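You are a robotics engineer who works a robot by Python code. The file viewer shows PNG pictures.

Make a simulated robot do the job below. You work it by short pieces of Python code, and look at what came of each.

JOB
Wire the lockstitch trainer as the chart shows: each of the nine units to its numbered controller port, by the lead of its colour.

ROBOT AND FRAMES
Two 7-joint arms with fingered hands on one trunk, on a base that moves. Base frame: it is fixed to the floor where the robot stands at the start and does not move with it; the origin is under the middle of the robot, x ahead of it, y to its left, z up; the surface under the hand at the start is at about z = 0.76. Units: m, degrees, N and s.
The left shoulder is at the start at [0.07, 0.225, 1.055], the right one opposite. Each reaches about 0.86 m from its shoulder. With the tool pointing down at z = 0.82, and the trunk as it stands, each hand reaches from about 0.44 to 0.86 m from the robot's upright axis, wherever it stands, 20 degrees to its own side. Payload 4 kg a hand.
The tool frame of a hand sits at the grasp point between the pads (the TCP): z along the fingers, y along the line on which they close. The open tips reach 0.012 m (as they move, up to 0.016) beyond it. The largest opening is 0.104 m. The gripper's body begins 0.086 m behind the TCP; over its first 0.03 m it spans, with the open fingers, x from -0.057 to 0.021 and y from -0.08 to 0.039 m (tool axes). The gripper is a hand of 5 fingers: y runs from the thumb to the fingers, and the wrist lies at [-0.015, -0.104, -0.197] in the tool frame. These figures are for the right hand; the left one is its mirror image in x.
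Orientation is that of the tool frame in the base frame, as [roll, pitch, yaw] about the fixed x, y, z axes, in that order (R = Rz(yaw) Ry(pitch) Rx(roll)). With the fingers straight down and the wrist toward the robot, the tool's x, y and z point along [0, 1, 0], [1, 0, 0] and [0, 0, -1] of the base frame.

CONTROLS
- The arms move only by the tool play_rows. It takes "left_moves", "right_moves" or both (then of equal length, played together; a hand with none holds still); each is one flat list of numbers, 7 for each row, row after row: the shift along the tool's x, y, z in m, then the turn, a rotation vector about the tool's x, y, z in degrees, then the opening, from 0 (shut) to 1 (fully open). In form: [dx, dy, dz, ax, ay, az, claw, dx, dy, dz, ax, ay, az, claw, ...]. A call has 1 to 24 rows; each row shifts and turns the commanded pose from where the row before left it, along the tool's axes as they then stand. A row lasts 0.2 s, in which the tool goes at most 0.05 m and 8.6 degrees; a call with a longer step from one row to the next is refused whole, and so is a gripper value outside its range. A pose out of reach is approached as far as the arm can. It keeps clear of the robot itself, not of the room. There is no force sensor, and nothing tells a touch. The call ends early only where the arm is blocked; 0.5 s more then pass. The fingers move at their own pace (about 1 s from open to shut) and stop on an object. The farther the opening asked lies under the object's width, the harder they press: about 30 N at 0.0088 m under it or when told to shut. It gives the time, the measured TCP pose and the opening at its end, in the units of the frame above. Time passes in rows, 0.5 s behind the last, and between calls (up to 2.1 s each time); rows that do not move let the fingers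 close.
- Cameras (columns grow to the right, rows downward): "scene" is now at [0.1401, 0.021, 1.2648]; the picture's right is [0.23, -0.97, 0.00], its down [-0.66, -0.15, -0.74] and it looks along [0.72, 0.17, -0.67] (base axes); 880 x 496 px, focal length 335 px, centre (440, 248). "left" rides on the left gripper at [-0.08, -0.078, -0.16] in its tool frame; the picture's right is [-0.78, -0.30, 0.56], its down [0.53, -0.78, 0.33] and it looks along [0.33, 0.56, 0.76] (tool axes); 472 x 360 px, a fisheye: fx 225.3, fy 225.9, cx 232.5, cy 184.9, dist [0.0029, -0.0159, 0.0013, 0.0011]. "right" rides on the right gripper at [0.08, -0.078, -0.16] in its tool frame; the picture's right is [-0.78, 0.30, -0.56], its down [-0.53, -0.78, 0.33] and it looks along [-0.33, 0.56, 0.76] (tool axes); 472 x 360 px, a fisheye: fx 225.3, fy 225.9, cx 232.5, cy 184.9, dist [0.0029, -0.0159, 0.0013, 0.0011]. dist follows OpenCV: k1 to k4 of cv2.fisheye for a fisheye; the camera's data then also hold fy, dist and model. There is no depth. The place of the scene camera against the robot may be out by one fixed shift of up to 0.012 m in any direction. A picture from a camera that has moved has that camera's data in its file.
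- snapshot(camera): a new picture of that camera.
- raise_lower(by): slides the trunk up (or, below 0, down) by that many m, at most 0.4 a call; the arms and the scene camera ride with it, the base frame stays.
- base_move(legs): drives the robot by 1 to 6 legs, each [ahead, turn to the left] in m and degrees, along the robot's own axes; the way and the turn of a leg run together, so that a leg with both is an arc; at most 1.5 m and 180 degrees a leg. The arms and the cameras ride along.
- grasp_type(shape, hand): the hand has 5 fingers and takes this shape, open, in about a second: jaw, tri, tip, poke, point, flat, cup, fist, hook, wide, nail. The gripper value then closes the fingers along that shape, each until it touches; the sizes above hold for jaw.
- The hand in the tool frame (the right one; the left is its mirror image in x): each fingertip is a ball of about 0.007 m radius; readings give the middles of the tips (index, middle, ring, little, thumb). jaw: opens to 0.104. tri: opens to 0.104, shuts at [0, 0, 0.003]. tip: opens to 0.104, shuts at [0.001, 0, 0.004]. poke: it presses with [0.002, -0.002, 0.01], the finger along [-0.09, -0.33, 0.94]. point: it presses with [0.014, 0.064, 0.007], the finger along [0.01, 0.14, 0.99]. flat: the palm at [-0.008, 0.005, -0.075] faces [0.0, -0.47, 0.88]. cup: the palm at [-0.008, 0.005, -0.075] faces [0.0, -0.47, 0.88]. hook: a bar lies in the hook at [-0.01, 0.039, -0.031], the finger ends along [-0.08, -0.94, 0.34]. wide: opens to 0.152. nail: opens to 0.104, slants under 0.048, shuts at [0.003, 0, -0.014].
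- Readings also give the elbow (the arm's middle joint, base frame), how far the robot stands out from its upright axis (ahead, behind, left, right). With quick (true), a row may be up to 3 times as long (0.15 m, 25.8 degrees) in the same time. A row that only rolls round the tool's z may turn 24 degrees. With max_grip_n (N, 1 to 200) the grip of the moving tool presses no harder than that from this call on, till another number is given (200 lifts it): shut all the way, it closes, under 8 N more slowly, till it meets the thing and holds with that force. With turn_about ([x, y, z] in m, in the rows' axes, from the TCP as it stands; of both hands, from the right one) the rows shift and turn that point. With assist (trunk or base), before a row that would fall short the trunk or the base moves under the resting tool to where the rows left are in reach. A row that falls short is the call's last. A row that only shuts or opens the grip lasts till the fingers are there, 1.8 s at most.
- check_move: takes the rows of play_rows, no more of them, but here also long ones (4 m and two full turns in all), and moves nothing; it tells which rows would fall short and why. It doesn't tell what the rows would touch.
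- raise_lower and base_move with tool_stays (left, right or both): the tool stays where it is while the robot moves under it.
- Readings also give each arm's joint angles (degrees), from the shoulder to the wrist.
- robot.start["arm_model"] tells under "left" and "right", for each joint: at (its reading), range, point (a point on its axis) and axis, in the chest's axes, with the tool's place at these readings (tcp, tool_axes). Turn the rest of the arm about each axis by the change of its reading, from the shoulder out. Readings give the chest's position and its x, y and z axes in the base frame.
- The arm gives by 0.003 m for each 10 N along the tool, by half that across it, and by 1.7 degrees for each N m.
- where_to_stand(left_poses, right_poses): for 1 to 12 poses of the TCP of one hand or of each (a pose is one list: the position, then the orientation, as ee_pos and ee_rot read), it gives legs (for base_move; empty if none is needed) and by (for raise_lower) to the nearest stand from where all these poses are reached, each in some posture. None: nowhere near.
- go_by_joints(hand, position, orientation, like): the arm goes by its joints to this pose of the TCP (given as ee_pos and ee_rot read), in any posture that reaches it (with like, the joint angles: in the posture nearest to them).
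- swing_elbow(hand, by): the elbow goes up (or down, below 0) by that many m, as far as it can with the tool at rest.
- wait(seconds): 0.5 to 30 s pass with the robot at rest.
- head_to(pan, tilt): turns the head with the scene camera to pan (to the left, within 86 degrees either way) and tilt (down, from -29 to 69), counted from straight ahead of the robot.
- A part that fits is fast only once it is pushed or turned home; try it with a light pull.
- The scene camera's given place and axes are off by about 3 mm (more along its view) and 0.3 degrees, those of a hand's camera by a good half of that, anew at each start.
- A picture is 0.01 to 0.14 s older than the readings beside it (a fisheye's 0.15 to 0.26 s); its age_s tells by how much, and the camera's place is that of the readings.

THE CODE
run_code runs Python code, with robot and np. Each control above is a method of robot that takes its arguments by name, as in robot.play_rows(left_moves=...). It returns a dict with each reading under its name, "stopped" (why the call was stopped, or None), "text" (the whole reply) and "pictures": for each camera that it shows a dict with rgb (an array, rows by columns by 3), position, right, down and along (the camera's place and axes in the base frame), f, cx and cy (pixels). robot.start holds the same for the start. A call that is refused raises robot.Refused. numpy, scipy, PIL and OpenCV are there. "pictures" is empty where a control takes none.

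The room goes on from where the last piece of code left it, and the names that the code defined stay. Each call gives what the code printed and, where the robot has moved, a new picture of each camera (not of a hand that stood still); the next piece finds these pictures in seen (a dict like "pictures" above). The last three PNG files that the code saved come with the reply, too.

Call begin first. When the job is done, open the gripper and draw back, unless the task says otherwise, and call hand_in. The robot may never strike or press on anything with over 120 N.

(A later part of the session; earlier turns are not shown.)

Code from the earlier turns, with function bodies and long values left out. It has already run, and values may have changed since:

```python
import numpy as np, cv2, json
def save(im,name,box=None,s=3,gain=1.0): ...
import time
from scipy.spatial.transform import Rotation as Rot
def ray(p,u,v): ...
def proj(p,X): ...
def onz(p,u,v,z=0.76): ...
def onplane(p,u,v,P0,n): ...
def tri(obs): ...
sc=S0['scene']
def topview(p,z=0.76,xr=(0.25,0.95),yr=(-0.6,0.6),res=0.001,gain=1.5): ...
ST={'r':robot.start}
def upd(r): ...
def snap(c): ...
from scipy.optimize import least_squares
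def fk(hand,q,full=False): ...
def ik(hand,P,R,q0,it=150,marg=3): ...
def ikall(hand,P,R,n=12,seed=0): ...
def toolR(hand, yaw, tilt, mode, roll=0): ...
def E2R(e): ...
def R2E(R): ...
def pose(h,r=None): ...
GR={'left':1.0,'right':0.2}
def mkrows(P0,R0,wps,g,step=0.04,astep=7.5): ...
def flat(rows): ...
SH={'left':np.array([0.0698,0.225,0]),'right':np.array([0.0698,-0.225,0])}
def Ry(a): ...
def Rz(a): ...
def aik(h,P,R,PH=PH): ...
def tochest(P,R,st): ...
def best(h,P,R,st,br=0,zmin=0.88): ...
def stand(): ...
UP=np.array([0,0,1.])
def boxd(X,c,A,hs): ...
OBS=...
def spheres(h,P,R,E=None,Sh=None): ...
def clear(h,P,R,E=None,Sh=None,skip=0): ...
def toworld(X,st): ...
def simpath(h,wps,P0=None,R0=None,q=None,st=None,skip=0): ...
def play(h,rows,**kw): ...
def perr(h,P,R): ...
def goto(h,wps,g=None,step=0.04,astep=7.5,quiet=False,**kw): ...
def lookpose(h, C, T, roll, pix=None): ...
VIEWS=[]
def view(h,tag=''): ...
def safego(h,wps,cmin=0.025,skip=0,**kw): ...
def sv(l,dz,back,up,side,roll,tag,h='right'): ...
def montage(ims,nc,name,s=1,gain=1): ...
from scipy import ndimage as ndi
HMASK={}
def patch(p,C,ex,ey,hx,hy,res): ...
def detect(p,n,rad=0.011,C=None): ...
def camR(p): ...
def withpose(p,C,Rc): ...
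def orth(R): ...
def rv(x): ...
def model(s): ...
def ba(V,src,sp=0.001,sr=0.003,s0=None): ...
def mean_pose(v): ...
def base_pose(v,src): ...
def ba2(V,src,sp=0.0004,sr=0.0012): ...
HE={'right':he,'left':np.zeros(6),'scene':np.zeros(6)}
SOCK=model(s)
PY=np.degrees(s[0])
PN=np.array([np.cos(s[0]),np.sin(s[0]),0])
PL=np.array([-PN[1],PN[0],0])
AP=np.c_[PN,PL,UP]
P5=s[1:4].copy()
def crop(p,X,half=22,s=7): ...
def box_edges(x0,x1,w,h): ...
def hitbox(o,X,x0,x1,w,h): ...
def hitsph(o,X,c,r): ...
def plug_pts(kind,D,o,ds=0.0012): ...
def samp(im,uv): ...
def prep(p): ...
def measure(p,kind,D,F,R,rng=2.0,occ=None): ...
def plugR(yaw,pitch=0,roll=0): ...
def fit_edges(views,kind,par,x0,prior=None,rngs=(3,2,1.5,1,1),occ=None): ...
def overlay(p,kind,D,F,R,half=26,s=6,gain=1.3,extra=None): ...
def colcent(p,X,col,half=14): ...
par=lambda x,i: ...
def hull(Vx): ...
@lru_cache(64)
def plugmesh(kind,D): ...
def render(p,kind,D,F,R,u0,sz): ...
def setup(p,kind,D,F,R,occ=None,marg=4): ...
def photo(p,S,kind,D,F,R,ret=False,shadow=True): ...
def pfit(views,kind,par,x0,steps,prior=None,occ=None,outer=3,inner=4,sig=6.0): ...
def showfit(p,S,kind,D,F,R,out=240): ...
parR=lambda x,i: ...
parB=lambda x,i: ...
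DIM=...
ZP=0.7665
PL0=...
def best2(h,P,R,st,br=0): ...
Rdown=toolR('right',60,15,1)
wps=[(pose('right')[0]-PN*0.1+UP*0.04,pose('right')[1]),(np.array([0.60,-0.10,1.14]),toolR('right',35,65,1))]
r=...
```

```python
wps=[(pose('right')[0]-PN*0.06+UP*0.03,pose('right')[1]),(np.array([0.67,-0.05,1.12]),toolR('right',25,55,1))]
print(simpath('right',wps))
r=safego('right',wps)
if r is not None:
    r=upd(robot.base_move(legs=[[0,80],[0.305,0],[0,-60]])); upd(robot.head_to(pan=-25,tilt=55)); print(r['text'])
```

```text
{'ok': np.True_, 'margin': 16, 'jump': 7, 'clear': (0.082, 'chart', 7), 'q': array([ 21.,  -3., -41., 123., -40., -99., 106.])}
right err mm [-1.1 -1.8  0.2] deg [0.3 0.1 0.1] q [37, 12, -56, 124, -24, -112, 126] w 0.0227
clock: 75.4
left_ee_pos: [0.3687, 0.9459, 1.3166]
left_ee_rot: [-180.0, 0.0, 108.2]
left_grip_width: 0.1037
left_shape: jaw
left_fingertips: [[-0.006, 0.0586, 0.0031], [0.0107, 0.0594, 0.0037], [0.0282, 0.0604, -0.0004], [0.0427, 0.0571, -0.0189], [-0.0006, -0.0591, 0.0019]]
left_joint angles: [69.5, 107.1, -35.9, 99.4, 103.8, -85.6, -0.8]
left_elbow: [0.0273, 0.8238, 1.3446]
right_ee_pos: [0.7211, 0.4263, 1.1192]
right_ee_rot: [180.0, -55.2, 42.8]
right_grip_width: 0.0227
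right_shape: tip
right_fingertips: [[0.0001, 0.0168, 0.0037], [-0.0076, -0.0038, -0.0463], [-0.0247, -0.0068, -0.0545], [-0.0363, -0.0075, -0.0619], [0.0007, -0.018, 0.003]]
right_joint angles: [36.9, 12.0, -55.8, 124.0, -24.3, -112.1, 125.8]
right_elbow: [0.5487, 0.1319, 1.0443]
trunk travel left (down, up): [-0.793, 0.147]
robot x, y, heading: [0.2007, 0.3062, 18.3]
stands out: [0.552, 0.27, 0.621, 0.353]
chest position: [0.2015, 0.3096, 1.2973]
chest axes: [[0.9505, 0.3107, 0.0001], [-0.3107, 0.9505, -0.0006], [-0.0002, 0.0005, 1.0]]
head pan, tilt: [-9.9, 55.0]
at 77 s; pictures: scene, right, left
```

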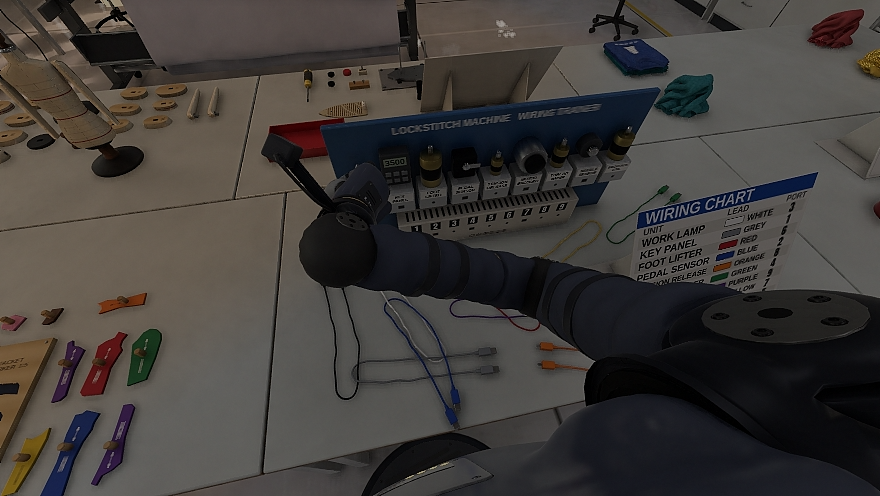

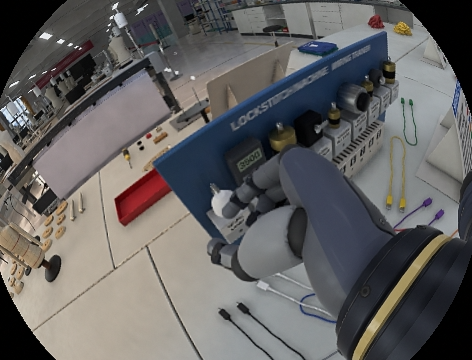

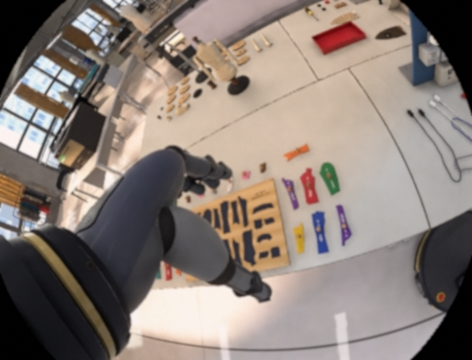

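```python
def corrected(v):
    h=v['cam']; C,Rc=base_pose(v,'avg'); he=HE[h]; return withpose(v,C+Rc@he[:3]+BOFF,Rc@rv(he[3:]))
BOFF=np.zeros(3)
def pnp(v,q0=None):
    q=q0 or corrected(v); C0,R0=q['position'],camR(q)
    for rad in (0.008,0.003):
        det={n:e for n in SOCK for e in [detect(q,n,rad)] if e is not None}
        if len(det)<4: return None
        ns=list(det); X=np.array([SOCK[n] for n in ns]); U=np.array([det[n][0] for n in ns])
        f=lambda x:np.r_[((proj(withpose(v,C0+x[:3],rv(x[3:])@R0),X)-U)/0.05).ravel(),x[:3]/0.002,x[3:]/0.004]
        o=least_squares(f,np.zeros(6),loss='soft_l1',x_scale=0.001); q=withpose(v,C0+o.x[:3],rv(o.x[3:])@R0)
    v['det']=det; v['ref']=q
    print(v['tag'],len(ns),'shift',np.round(o.x[:3]*1000,1),np.round(np.degrees(o.x[3:]),2),'res',round(np.median(np.abs(o.fun[:-6]))*0.05,3)); return q
safego('right',[(np.array([0.68,0.33,1.0]),toolR('right',25,45,1))])
cands=[(0.26,0.07,0.21,0.07,0.03,0),(0.17,0.06,0.22,0.07,0.03,-10),(0.2,0.06,0.22,0.09,0.08,25),(0.06,0.06,0.22,0.07,0.03,-20),(-0.06,0.06,0.21,0.07,0.04,-20),(-0.17,0.07,0.2,0.06,0.08,-30),(-0.24,0.09,0.15,0.07,0.13,-10),(-0.24,0.09,0.12,0.12,0.1,10)]
n0=len(VIEWS)
for i,c in enumerate(cands):
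    p=sv(*c,'t%d'%i)
    if p is not None: pnp(p); print('   ',np.round(ST['r']['right_joint angles']),ST['r']['right_elbow'])
montage([v['rgb'] for v in VIEWS[n0:]],4,'a.png',0.8)
```

```text
right err mm [-2.2 -1.9 -1.7] deg [ 0.   0.1 -0. ] q [14, 13, -51, 124, -42, -116, 128] w 0.0227
t0 12 shift [-0.3  0.   0.7] [0.   0.04 0.06] res 0.019
    [ 14.  24. -58.  87. -51. -66. 133.] [0.4564, 0.0332, 1.003]
t1 11 shift [ 0.3 -0.1 -0.1] [0.01 0.01 0.08] res 0.019
    [ 10.  38. -56.  95. -50. -62. 129.] [0.4535, -0.0481, 1.0378]
right err mm [-4.6  1.7  0.1] deg [0.1 0.  0.2] q [8, 14, -52, 83, -57, -75, 158] w 0.0227
t2 18 shift [ 0.8 -0.   0.2] [ 0.09 -0.01 -0.01] res 0.024
    [  8.  14. -52.  83. -57. -75. 158.] [0.4143, 0.0707, 0.9776]
t3 13 shift [-0.3  0.3 -0. ] [-0.04 -0.03  0.1 ] res 0.03
    [  6.  56. -55.  98. -47. -56. 131.] [0.4522, -0.1227, 1.1007]
t4 11 shift [-0.2  0.  -0.3] [ 0.02 -0.04  0.05] res 0.044
    [  0.  67. -52.  93. -52. -49. 148.] [0.4432, -0.161, 1.1539]
SKIP {'ok': np.True_, 'margin': 25, 'jump': 2, 'clear': (-0.011, 'chart', 11), 'q': array([  0.,  74., -55.,  89., -46., -54., 147.])}
SKIP {'ok': np.True_, 'margin': 17, 'jump': 6, 'clear': (0.0, 'chart', 12), 'q': array([ -1.,  69., -46.,  88., -27., -62., 155.])}
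SKIP {'ok': np.True_, 'margin': 9, 'jump': 7, 'clear': (-0.005, 'chart', 12), 'q': array([  5.,  74., -49.,  92.,  -4., -52., 163.])}
at 87 s; pictures: scene, right, a.png
```

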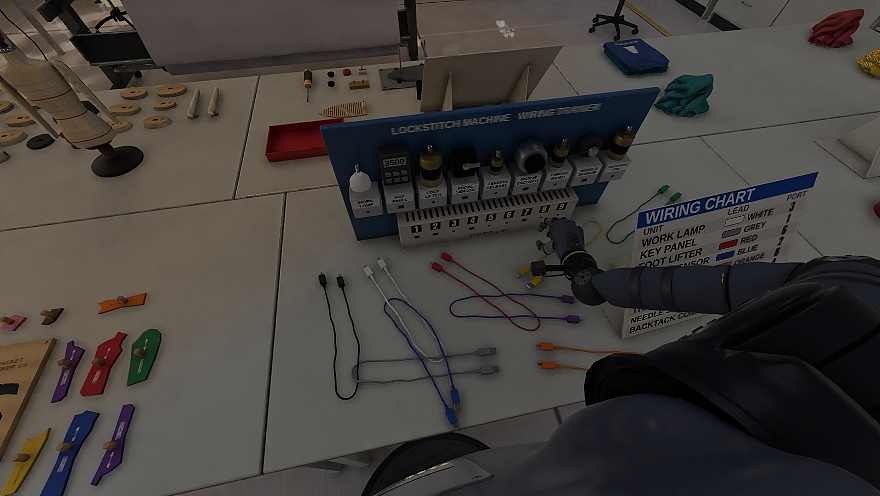

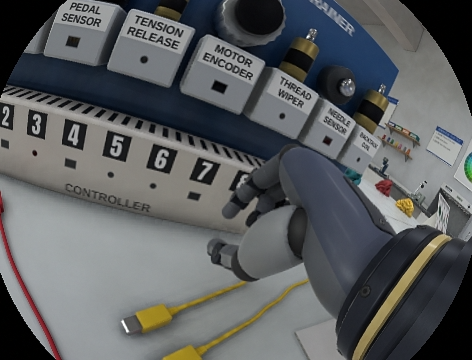

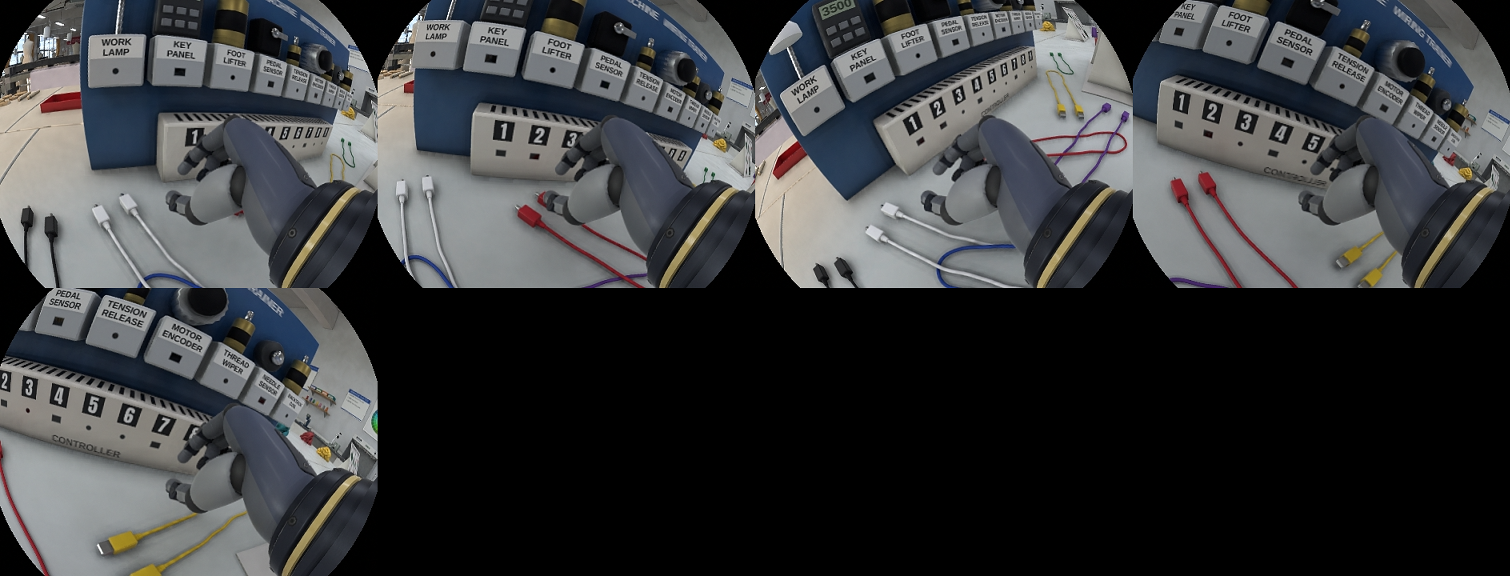

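```python
sc2=view('scene','sc2'); sc1=[v for v in VIEWS if v['tag']=='high' and v['cam']=='scene'][0]; vg=[v for v in VIEWS if v['tag']=='green'][0]
print('chartTL',tri([(sc2,638.5,210.5),(sc1,495,215),(corrected(vg),16,248),(sc,586,147)]))
print('chartTR',tri([(sc2,817,172),(sc1,715,194),(sc,866,156)]))
print('chartBL',tri([(sc2,621,339),(sc1,497,358),(sc,565,320)]))
vt={v['tag']:v for v in VIEWS if v['cam']=='right'}
X,e=tri([(vt['s13']['ref'],266,20),(vt['t2']['ref'],38,45),(corrected(vt['s14']),224,27),(sc2,360,181),(sc1,234,166)]); print('lamp',AP.T@(X-P5),e)
R=toolR('right',0,55,1)
for P,R in [(SOCK['u8']-PN*0.13-UP*0.03+PL*0.03,toolR('right',0,55,1)),(SOCK['u9']-PN*0.09-UP*0.06+PL*0.03,toolR('right',-10,50,1)),(SOCK['p9']-PN*0.10+UP*0.0-PL*0.04,toolR('right',-10,55,1))]:
    print(simpath('right',[(P,R)]), best2('right',P,R,stand()))
```

```text
chartTL (array([ 0.6935, -0.0989,  1.0188]), [[-0.5, 0.6], [1.5, 0.8], [-4.6, -2.2], [2.7, 1.1]])
chartTR (array([ 0.7474, -0.5057,  1.023 ]), [[1.7, -0.5], [-0.8, -0.4], [-1.2, 1.2]])
chartBL (array([ 0.5405, -0.1166,  0.7627]), [[0.2, -0.6], [0.1, 0.5], [-0.5, 0.1]])
lamp [-0.0071  0.2971  0.22  ] [[-2.3, -1.2], [-5.3, -1.4], [-2.8, -1.5], [2.4, -1.8], [1.8, -1.4]]
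{'ok': np.True_, 'margin': 7, 'jump': 12, 'clear': (-0.02, 'chart', 10), 'q': array([-29.,  45.,   0., 111., -26., -71., 163.])} (-50, None, (-0.02, 'chart', 10))
{'ok': np.True_, 'margin': 7, 'jump': 10, 'clear': (-0.004, 'chart', 11), 'q': array([-15.,  51.,  -7.,  93., -13., -72., 164.])} (-50, None, (-0.004, 'chart', 11))
{'ok': np.True_, 'margin': 7, 'jump': 10, 'clear': (0.02, 'table', 8), 'q': array([-13.,  30.,   1.,  84., -37., -62., 163.])} (31, [-7, 8, 27, 84, -50, -45, 141], (0.034, 'chart', 11))
at 87 s; pictures: none, as the robot has not moved
```

```python
def look(tag,h='right',w=0.5):
    if w: upd(robot.wait(seconds=w))
    return view(h,tag)
n0=len(VIEWS)
r=safego('right',[(np.array([0.74,0.07,0.87]),toolR('right',20,55,1)),(SOCK['p8']-PN*0.10+UP*0.02,toolR('right',-5,55,1))],cmin=0.02)
print(ST['r']['right_elbow'],clear('right',*pose('right'),np.array(ST['r']['right_elbow'])))
if r: pnp(look('t5'))
for k,(P,R) in enumerate([(SOCK['p9']-PN*0.085-PL*0.05+UP*0.01,toolR('right',-10,50,1)),(SOCK['u9']-PN*0.055-UP*0.06-PL*0.0,toolR('right',-20,45,1))]):
    r=safego('right',[(P,R)],cmin=0.02)
    print(ST['r']['right_elbow'],clear('right',*pose('right'),np.array(ST['r']['right_elbow'])))
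    if r: pnp(look('t%d'%(6+k)))
montage([v['rgb'] for v in VIEWS[n0:]],3,'a.png',1)
```

```text
right err mm [-0.2 -2.7 -1.7] deg [-0.3  0.1 -0.4] q [-13, 25, -3, 94, -41, -68, 158] w 0.0227
[0.3357, -0.028, 1.0029] (0.039, 'table', 8)
t5 8 shift [ 0.  -0.8  0.4] [0.04 0.03 0.06] res 0.04
right err mm [ 0.4  0.3 -0.4] deg [ 0.2 -0.2  0.1] q [-10, 31, 4, 84, -30, -63, 153] w 0.0227
[0.3605, -0.0546, 1.0182] (0.033, 'chart', 11)
t6 4 shift [-0.4 -0.6  0.1] [ 0.02  0.03 -0.08] res 0.026
SKIP {'ok': np.True_, 'margin': 23, 'jump': 4, 'clear': (0.005, 'chart', 15), 'q': array([  0.,  37.,   5.,  80., -18., -75., 144.])}
[0.3605, -0.0546, 1.0182] (0.033, 'chart', 11)
at 93 s; pictures: scene, right, a.png
```

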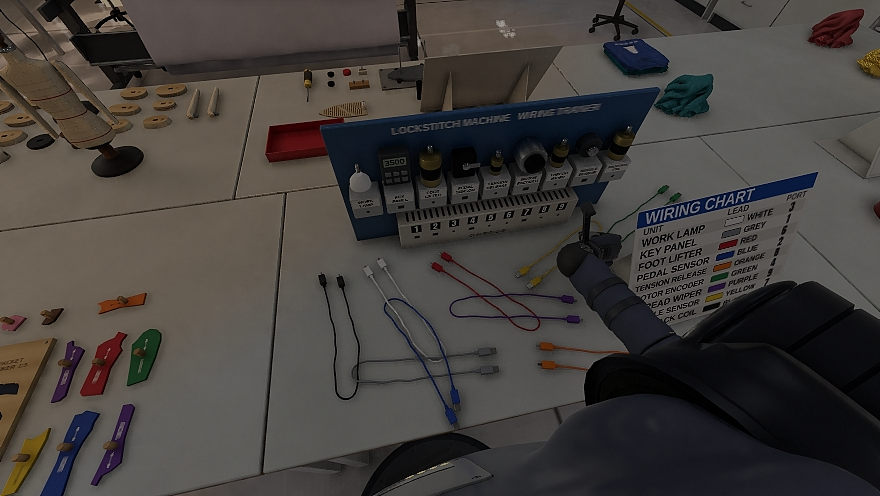

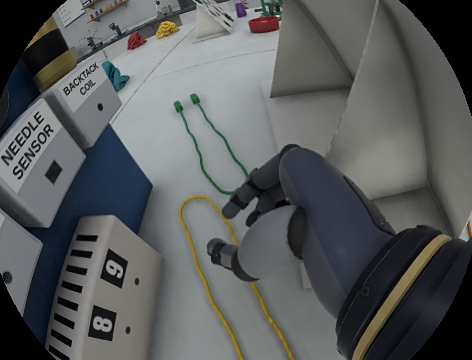

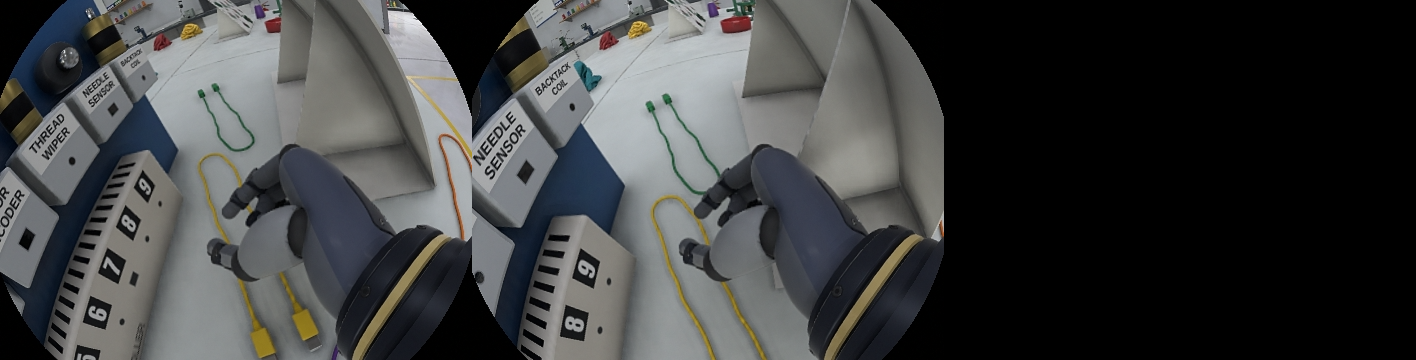

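```python
RV=[v['ref'] for v in VIEWS if 'ref' in v and v['cam']=='right']
TRES=0.00025; TL=np.arange(0.34,-0.34,-TRES); TZ=np.arange(0.175,-0.045,-TRES)
G=P5+TL[None,:,None]*PL+TZ[:,None,None]*UP
acc=np.zeros(G.shape[:2]); ws=np.zeros(G.shape[:2])
for p in RV:
    uv=proj(p,G).astype(np.float32); g=p['rgb'].astype(np.float32).mean(2)
    im=cv2.remap(g,uv[...,0],uv[...,1],cv2.INTER_CUBIC); ok=cv2.remap(1-cv2.dilate(HMASK['right'],np.ones((5,5),np.uint8)),uv[...,0],uv[...,1],cv2.INTER_NEAREST)
    D=G-p['position']; d=np.linalg.norm(D,axis=-1); c=(D@PN)/d
    w=ok*(c/d*0.2)**8; acc+=w*im; ws+=w
TEX=(acc/np.maximum(ws,1e-20)).astype(np.float32)
save(np.dstack([TEX]*3),'a.png',None,0.56,1.4)
```

```text
at 93 s; pictures: a.png
```

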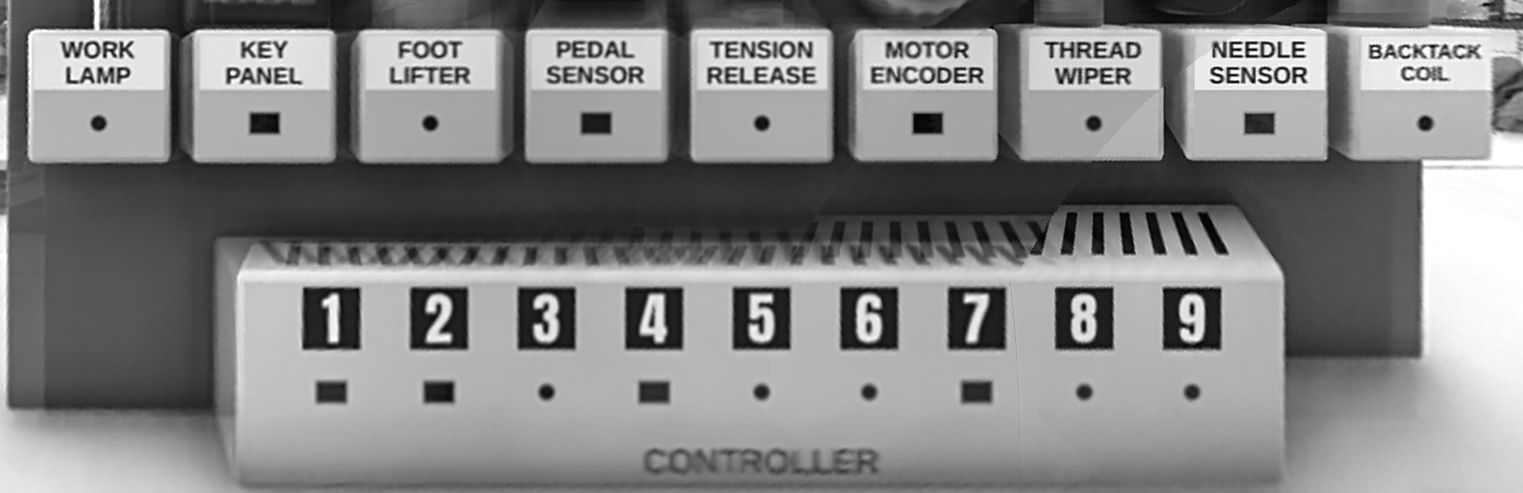

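```python
LM={}
for i in range(1,10):
    LM['d%d'%i]=(SOCK['p%d'%i]+UP*0.033,0.0165,0.016); LM['p%d'%i]=(SOCK['p%d'%i],0.012,0.010)
    LM['t%d'%i]=(SOCK['u%d'%i]+UP*0.026,0.027,0.013); LM['u%d'%i]=(SOCK['u%d'%i],0.012,0.010)
def rays(p,U):
    if p.get('model')=='fisheye':
        xd=(U[...,0]-p['cx'])/p['f']; yd=(U[...,1]-p['cy'])/p['fy']; td=np.hypot(xd,yd); k=p['dist']; th=td.copy()
        for _ in range(5): th-=(th*(1+k[0]*th**2+k[1]*th**4+k[2]*th**6+k[3]*th**8)-td)/(1+3*k[0]*th**2+5*k[1]*th**4+7*k[2]*th**6+9*k[3]*th**8)
        s=np.sin(th)/np.maximum(td,1e-9); d=np.stack([xd*s,yd*s,np.cos(th)],-1)
    else: d=np.stack([(U[...,0]-p['cx'])/p['f'],(U[...,1]-p['cy'])/p['f'],np.ones(U.shape[:-1])],-1)
    d=d@camR(p).T; return d/np.linalg.norm(d,axis=-1,keepdims=True)
def lmmatch(p,n,srch=3,mask=None):
    C,hx,hy=LM[n]; H,W=p['rgb'].shape[:2]; D=C-p['position']; dist=np.linalg.norm(D)
    if D@p['along']<0.2*dist or D@PN<0.12*dist or dist>(0.45 if p['cam']!='scene' else 1.2): return None
    cs=proj(p,C+np.array([PL*a*hx+UP*b*hy for a in(-1,1) for b in(-1,1)])); u0=np.floor(cs.min(0)).astype(int)-2; u1=np.ceil(cs.max(0)).astype(int)+3
    k=3; xs=u0[0]+(np.arange((u1[0]-u0[0])*k)-1)/k; ys=u0[1]+(np.arange((u1[1]-u0[1])*k)-1)/k
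    d=rays(p,np.stack(np.meshgrid(xs,ys),-1)); X=p['position']+d*(((P5-p['position'])@PN)/np.maximum(d@PN,1e-3))[...,None]
    T=cv2.remap(TEX,((TL[0]-(X-P5)@PL)/TRES).astype(np.float32),((TZ[0]-(X-P5)@UP)/TRES).astype(np.float32),cv2.INTER_LINEAR,borderMode=cv2.BORDER_REPLICATE)
    T=cv2.GaussianBlur(T,(0,0),k*(0.4 if p['cam']!='left' else 1.15))[1::k,1::k]; X=X[1::k,1::k]
    m=(np.abs((X-C)@PL)<hx)&(np.abs((X-C)@UP)<hy); yy,xx=np.nonzero(m); n0=len(yy); U=np.c_[xx+u0[0],yy+u0[1]]; t=T[m]
    ok=(U[:,0]>3)&(U[:,0]<W-4)&(U[:,1]>3)&(U[:,1]<H-4); U=U[ok];t=t[ok]
    ok=(HMASK[p['cam']] if mask is None else mask)[U[:,1],U[:,0]]==0; U=U[ok];t=t[ok]
    if len(t)<max(14,n0*(0.9 if n[0] in 'pu' else 0.4)): return None
    t=t-t.mean(); 
    if t.std()<6: return None
    t/=np.linalg.norm(t)
    if 'gs' not in p: p['gs']=ndi.spline_filter(p['rgb'].astype(float).mean(2))
    def ncc(s):
        g=ndi.map_coordinates(p['gs'],[U[:,1]+s[1],U[:,0]+s[0]],order=3,prefilter=False,mode='nearest'); g-=g.mean(); return g/(np.linalg.norm(g)+1e-9)
    ss=[(a,b) for a in range(-srch,srch+1) for b in range(-srch,srch+1)]; s=np.array(ss[int(np.argmax([ncc(a)@t for a in ss]))],float)
    for it in range(4):
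        g=ncc(s); J=np.c_[ncc(s+[.2,0])-ncc(s-[.2,0]),ncc(s+[0,.2])-ncc(s-[0,.2])]/0.4; s-=np.clip(np.linalg.lstsq(J,g-t,rcond=None)[0],-.6,.6)
    c=ncc(s)@t
    if c<0.85: return None
    d=rays(p,U.mean(0)[None])[0]; Xc=p['position']+d*((P5-p['position'])@PN)/(d@PN)
    return Xc,U.mean(0)+s,c
def localize(v,q0=None,verbose=True,mask=None,sp=0.0007,sr=0.0017):
    q=q0 or corrected(v); C0,R0=q['position'],camR(q); x=np.zeros(6); sd=np.r_[[sp]*3]
    for srch in (3,1):
        M={n:e for n in LM for e in [lmmatch(q,n,srch,mask)] if e is not None}
        if len(M)<2: break
        X=np.array([e[0] for e in M.values()]); U=np.array([e[1] for e in M.values()]); sg=np.array([0.06+1.5*(1-e[2]) for e in M.values()])[:,None]
        def f(x):
            r=(proj(withpose(v,C0+x[:3],rv(x[3:])@R0),X)-U)/sg; r=r/(1+(r**2).sum(1,keepdims=True)/4)**0.25
            return np.r_[r.ravel(),x[:3]/sp,x[3:]/sr]
        o=least_squares(f,x,x_scale=0.001); x=o.x; gs=q.get('gs'); q=withpose(v,C0+x[:3],rv(x[3:])@R0); q['gs']=gs
        sd=np.sqrt(np.diag(np.linalg.inv(o.jac.T@o.jac)))[:3]
    q.pop('loc',None); v['loc']=q; q['dx']=x
    if verbose: print(' loc',v['tag'],'n',len(M),'shift',np.round(x[:3]*1000,1),np.round(np.degrees(x[3:]),2),'sd',np.round(sd*1000,2),'res',round(float(np.median(np.abs(proj(q,X)-U))),2) if len(M)>1 else None)
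    return q
t0=time.time()
for tag in ('s1','s7','s12','t0','t4','t5','t6'):
    v=[v for v in VIEWS if v['tag']==tag][0]; q=localize(v); print('    vs pnp',np.round((q['position']-v['ref']['position'])*1000,2))
print(time.time()-t0)
r=safego('right',[(np.array([0.70,0.08,0.88]),toolR('right',10,45,1)),(np.array([0.62,0.16,0.90]),toolR('right',10,15,1))])
p=look('top1'); localize(p); save(p['rgb'],'a.png',None,3,1.2)
```

```text
loc s1 n 22 shift [ 0.8 -0.1 -0.6] [-0.02  0.06  0.1 ] sd [0.1  0.16 0.19] res 0.02
    vs pnp [ 0.42 -0.24  0.3 ]
 loc s7 n 29 shift [ 0.3 -0.4  0.1] [ 0.02  0.11 -0.04] sd [0.11 0.12 0.18] res 0.03
    vs pnp [ 0.12 -0.06  0.14]
 loc s12 n 32 shift [0.4 0.1 0.2] [ 0.03  0.16 -0.02] sd [0.11 0.1  0.09] res 0.05
    vs pnp [ 0.45 -0.09  0.36]
 loc t0 n 16 shift [-0.2  0.   0.8] [0.01 0.07 0.07] sd [0.13 0.1  0.19] res 0.02
    vs pnp [ 0.17 -0.01  0.09]
 loc t4 n 22 shift [-0.  -0.  -0.2] [0.04 0.   0.05] sd [0.07 0.11 0.17] res 0.03
    vs pnp [ 0.13 -0.05  0.1 ]
 loc t5 n 15 shift [ 0.1 -0.8  0.4] [0.06 0.05 0.07] sd [0.13 0.12 0.12] res 0.04
    vs pnp [ 0.06 -0.05  0.04]
 loc t6 n 8 shift [-0.4 -0.7  0. ] [ 0.01  0.03 -0.08] sd [0.14 0.13 0.13] res 0.01
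    vs pnp [ 0.02 -0.01 -0.02]
1.8862521648406982
right err mm [ 1.7  2.  -0.6] deg [-0.2 -0.1  0. ] q [-10, 6, -18, 127, -41, -115, 103] w 0.0227
 loc top1 n 22 shift [ 0.9 -1.2  0.5] [ 0.07  0.02 -0.02] sd [0.2  0.16 0.18] res 0.05
at 96 s; pictures: scene, right, a.png
```

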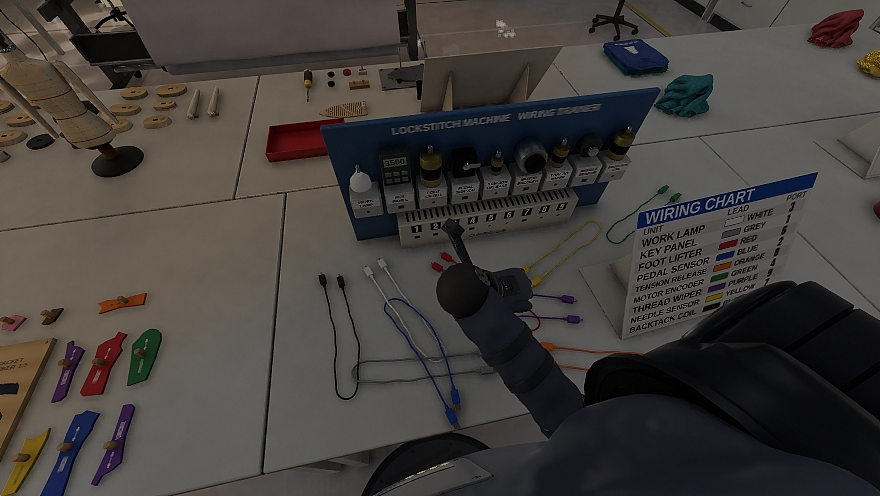

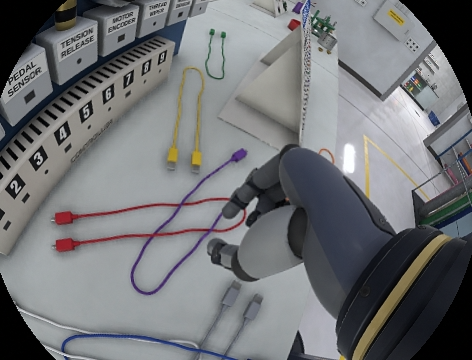

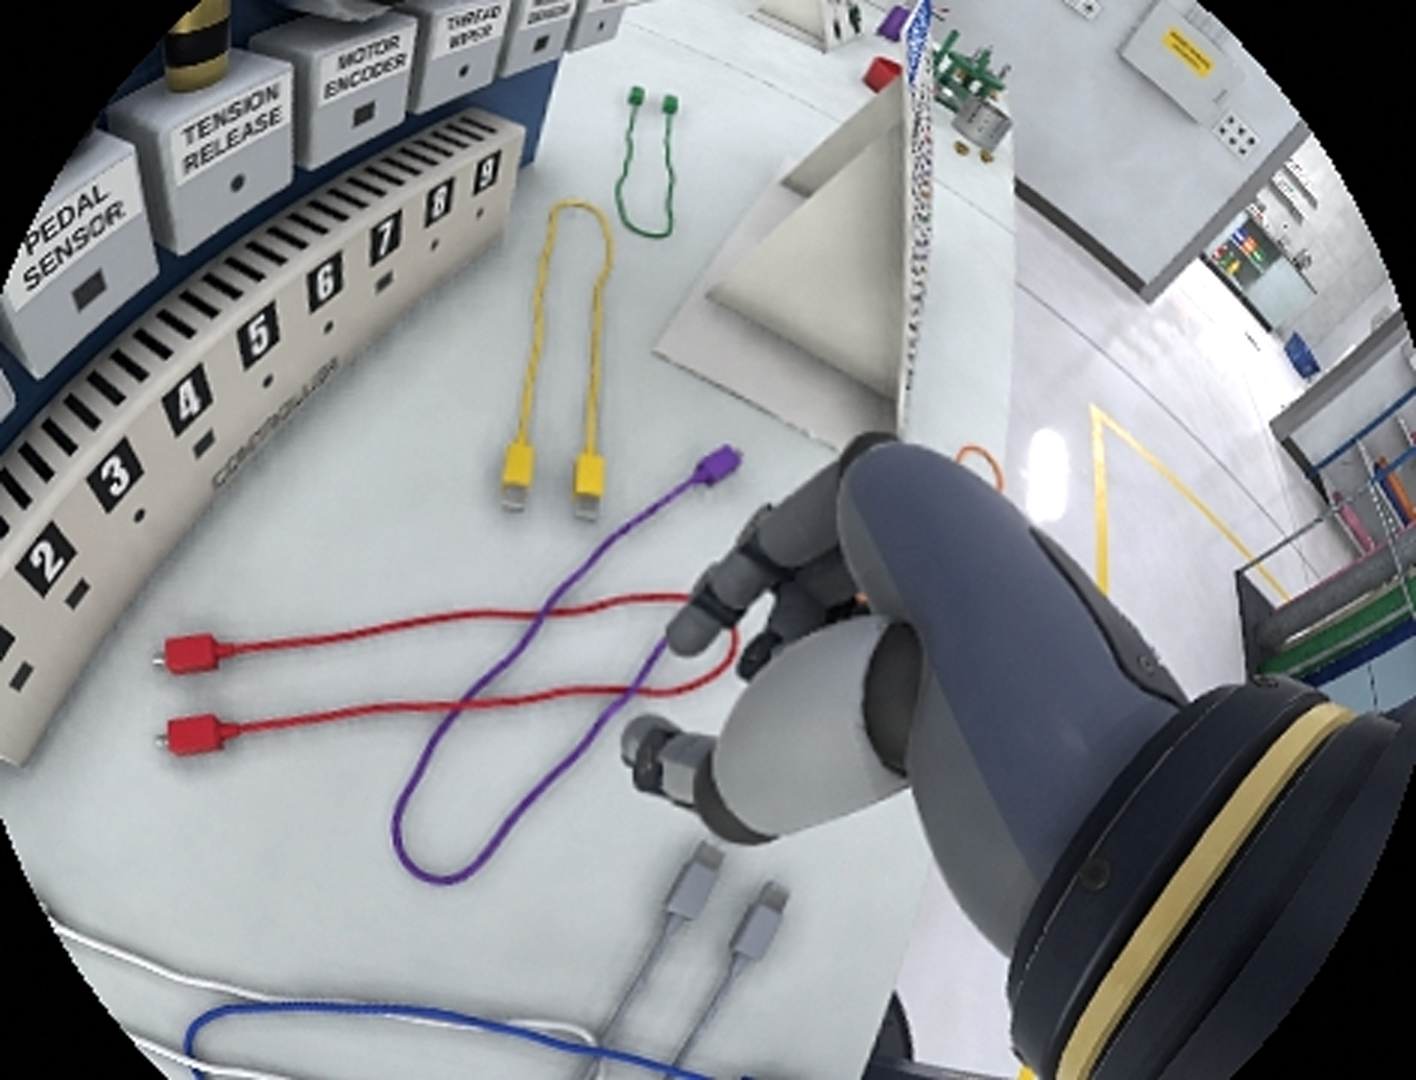

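```python
CIT={}
def handeye(h):
    ts=[];Rs=[]
    for v in VIEWS:
        if v['cam']==h and ('loc' in v or 'ref' in v):
            q=v.get('loc',v.get('ref')); P,R=v['ee']; ts.append(R.T@(q['position']-P)); Rs.append(R.T@camR(q))
    CIT[h]=(np.mean(ts,0),orth(np.mean(Rs,0))); print(len(ts),CIT[h][0]*1000,np.std(ts,0)*1000)
handeye('right')
def toolof(q):
    t,Rc=CIT[q['cam']]; R=camR(q)@Rc.T; return q['position']-R@t,R
TIPC=np.array([0.0003,-0.0005,0.0035])
def grasp_pose(F,yaw,tilt=35,back=0.014,ztip=0.7682,h='right',mode=1,roll=0):
    R=toolR(h,yaw,tilt,mode,roll); c=np.array(F)-plugR(yaw)[:,0]*back; c[2]=ztip
    return c-R@TIPC,R
def rel(h,dP,R1=None,g=None,step=0.02,astep=6,cur=None,**kw):
    P0,R0=cur or pose(h)
    if g is not None: GR[h]=g
    return play(h,mkrows(P0,R0,[(P0+dP,R0 if R1 is None else R1)],GR[h],step,astep),**kw)
def fingermask(p,extra=0.0):
    """pixels hidden by the own hand: polygon of the hand's body plus the finger chains"""
    m=HMASK[p['cam']].copy().astype(bool); return m
def fit_table(qs,kind,F,yaw,occ=None,z=None):
    z=ZP if z is None else z
    par=lambda x,i:(DIM[kind],np.r_[x[:2]/1000,z],plugR(x[2]))
    x,sd,rms,Ss=pfit(qs,kind,par,[F[0]*1000,F[1]*1000,yaw],[.2,.2,.5],occ=occ)
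    im=[showfit(p,S,kind,*par(x,0)) for p,S in zip(qs,Ss)]
    print(' plug',np.round(x,1),'sd',np.round(sd,2),'rms',rms); return par(x,0)[1],x[2],im
F=np.array([0.8123,0.2437,ZP]); yaw=46.06
P,R=grasp_pose(F,yaw)
r=safego('right',[(P+UP*0.08-PN*0.03,R),(P+UP*0.03,R)],g=0.26,cmin=0.01,skip=0)
p=look('hov'); q=localize(p); print(toolof(q)[0]-(P+UP*0.03))
save(p['rgb'],'a.png',(120,110,330,320),5,1.2)
```

```text
19 [  77.7341  -75.6092 -158.8663] [0.4077 0.6324 0.6097]
right err mm [1.  0.3 0.1] deg [ 0.1  0.1 -0.4] q [1, 18, -19, 94, -22, -56, 107] w 0.0279
 loc hov n 28 shift [ 0.5 -0.3  0.2] [0.16 0.2  0.01] sd [0.06 0.05 0.06] res 0.05
[ 0.0016  0.0006 -0.0007]
at 99 s; pictures: scene, right, a.png
```

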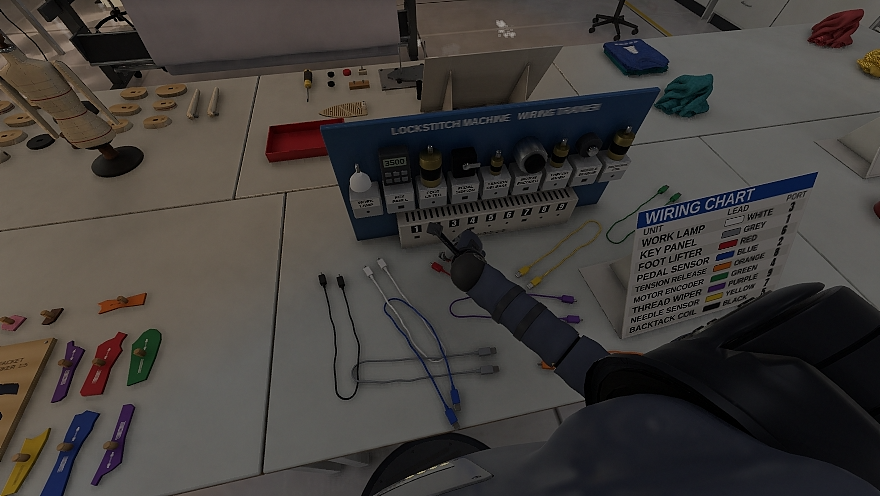

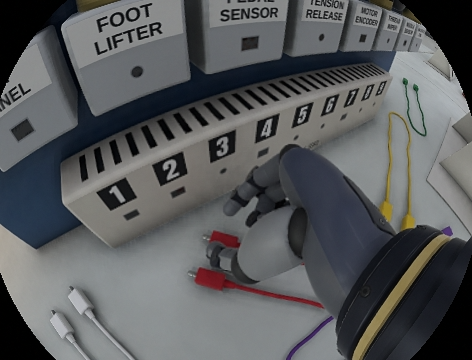

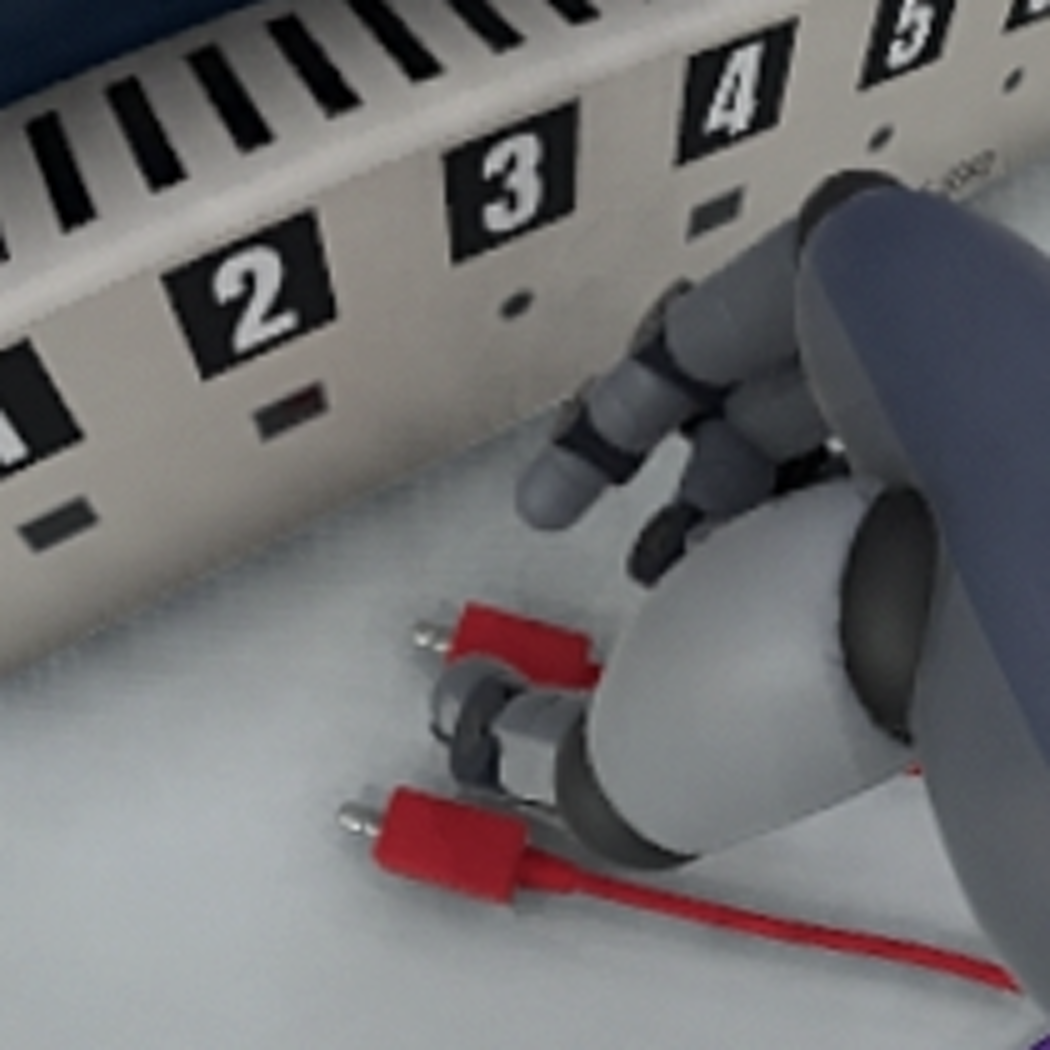

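```python
def tippx(p):
    t,Rc=CIT[p['cam']]; q=withpose(p,t,Rc); ft=np.array(p['tips']); return proj(q,ft[0]),proj(q,ft[4])
_view=view
def view(h,tag=''):
    p=_view(h,tag)
    if h!='scene': p['tips']=ST['r'][h+'_fingertips']; p['w']=ST['r'][h+'_grip_width']
    return p
p['tips']=ST['r']['right_fingertips']; print(tippx(p),p['tips'])
TH0=tippx(p)[1]
def fingermask(p,grow=1.5):
    ui,ut=tippx(p); m=np.zeros((360*4,472*4),np.uint8)
    th=np.array([(430,700),(445,665),(490,655),(530,688),(590,690),(640,590),(720,520),(850,475),(1050,500),(1050,800),(900,780),(690,865),(600,850),(550,810),(480,790),(448,770),(430,730)])/5+[119.6,109.6]
    wgt=np.clip((300-th[:,0])/75,0,1)[:,None]; th=th+(ut-TH0)*wgt
    cv2.fillPoly(m,[(th*4+1.5).astype(np.int32)],1)
    cv2.fillPoly(m,[(np.array([(243,224),(255,200),(262,170),(280,142),(310,142),(400,215),(472,215),(472,360),(330,360),(325,300),(295,270)])*4).astype(np.int32)],1)
    c=lambda u:tuple(int(x) for x in u*4+1.5)
    k=ui+[22,-30]; cv2.line(m,c(ui),c(k),1,int(17*4)); cv2.line(m,c(k),c(np.array([285,158])),1,24*4)
    m=cv2.dilate(m,cv2.getStructuringElement(cv2.MORPH_ELLIPSE,(int(grow*8)+1,)*2))[2::4,2::4]>0
    yy,xx=np.mgrid[:360,:472]; return m|(np.hypot(xx-232.5,yy-184.9)>232)
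cur=toolof(q); rel('right',P-cur[0],R,cur=cur,step=0.01)
p=look('down'); q=localize(p); print((toolof(q)[0]-P)*1000)
m=fingermask(p); im=p['rgb'].copy(); im[m&~ndi.binary_erosion(m)]=(0,255,255)
F1,y1,ims=fit_table([q],'round',F,yaw,occ=[m])
save(np.hstack([cv2.resize(im[170:290,170:290],(480,480),interpolation=cv2.INTER_NEAREST),ims[0]]),'a.png',None,1.5)
```

```text
(array([229.2835, 208.6441]), array([215.341 , 250.1612])) [[0.0004, 0.0198, 0.0035], [-0.0076, -0.0038, -0.0463], [-0.0247, -0.0068, -0.0545], [-0.0363, -0.0075, -0.0619], [-0.0004, -0.0212, 0.003]]
 loc down n 20 shift [-0.2 -0.8 -0. ] [0.08 0.12 0.1 ] sd [0.11 0.06 0.1 ] res 0.03
[-1.428  -0.2427  1.3923]
 plug [812.2 243.8  46.8] sd [0.1  0.08 0.27] rms 1.46
at 101 s; pictures: scene, right, a.png
```

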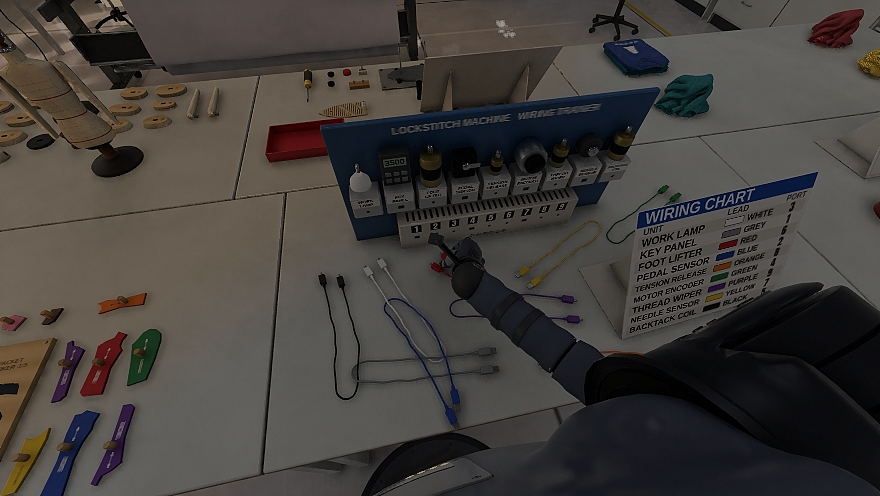

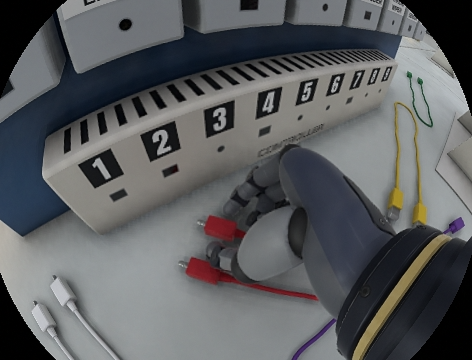

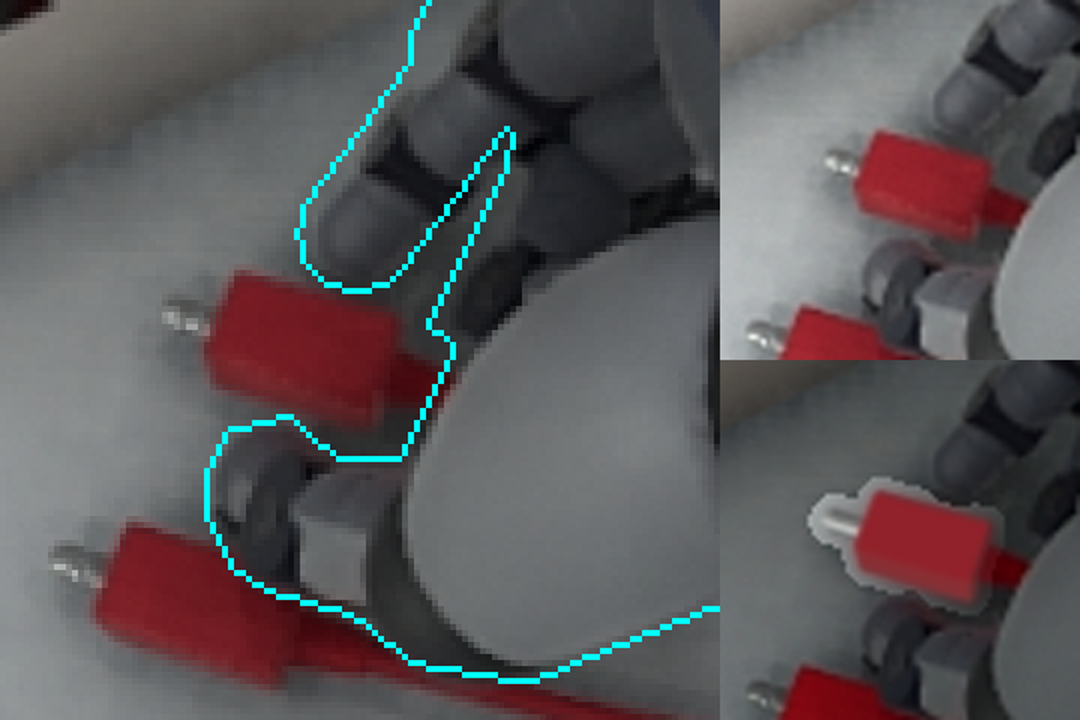

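```python
def settle(h,P,R,tol=0.0005,n=3,tag='adj',q=None,gain=1.0,verbose=True):
    for i in range(n+1):
        if q is None: p=look(tag,h,0.5); q=localize(p,verbose=False,mask=fingermask(p).astype(np.uint8))
        cur=toolof(q); e=P-cur[0]; er=np.degrees(Rot.from_matrix(R@cur[1].T).as_rotvec())
        if verbose: print('  off',np.round(-e*1000,1),np.round(-er,1))
        if (np.linalg.norm(e)<tol and np.linalg.norm(er)<0.6) or i==n: return q
        rel(h,e*gain,R,cur=cur,step=0.01); q=None
q=settle('right',P,R,q=q)
r=play('right',[[0,0,0,0,0,0,0.0]],max_grip_n=20); GR['right']=0.0
print(r['right_grip_width'],r['right_fingertips'])
p=look('closed'); q=localize(p); print((toolof(q)[0]-P)*1000)
m=fingermask(p)
F1,y1,ims=fit_table([q],'round',F,yaw,occ=[m]); qc=q
im=p['rgb'].copy(); im[m&~ndi.binary_erosion(m)]=(0,255,255)
save(np.hstack([cv2.resize(im[170:290,170:290],(480,480),interpolation=cv2.INTER_NEAREST),ims[0]]),'a.png',None,1.5)
```

```text
off [-1.4 -0.2  1.4] [0.2 0.2 0.2]
  off [ 0.2 -1.4  1.1] [-0.3 -0.3  0.2]
  off [-0.1 -0.4  1.3] [ 0.4  0.2 -0.3]
  off [ 0.4 -0.5  1.4] [-0.  -0.3  0.1]
0.0077 [[0.0011, 0.0109, 0.0048], [-0.0076, -0.0038, -0.0463], [-0.0247, -0.0068, -0.0545], [-0.0363, -0.0075, -0.0619], [0.0015, -0.0157, 0.0037]]
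 loc closed n 20 shift [1.3 0.2 0.3] [0.17 0.15 0.03] sd [0.11 0.06 0.1 ] res 0.03
[-0.0821  1.0375  0.4115]
 plug [810.7 245.6  46.6] sd [0.1  0.07 0.34] rms 2.45
at 106 s; pictures: scene, right, a.png
```

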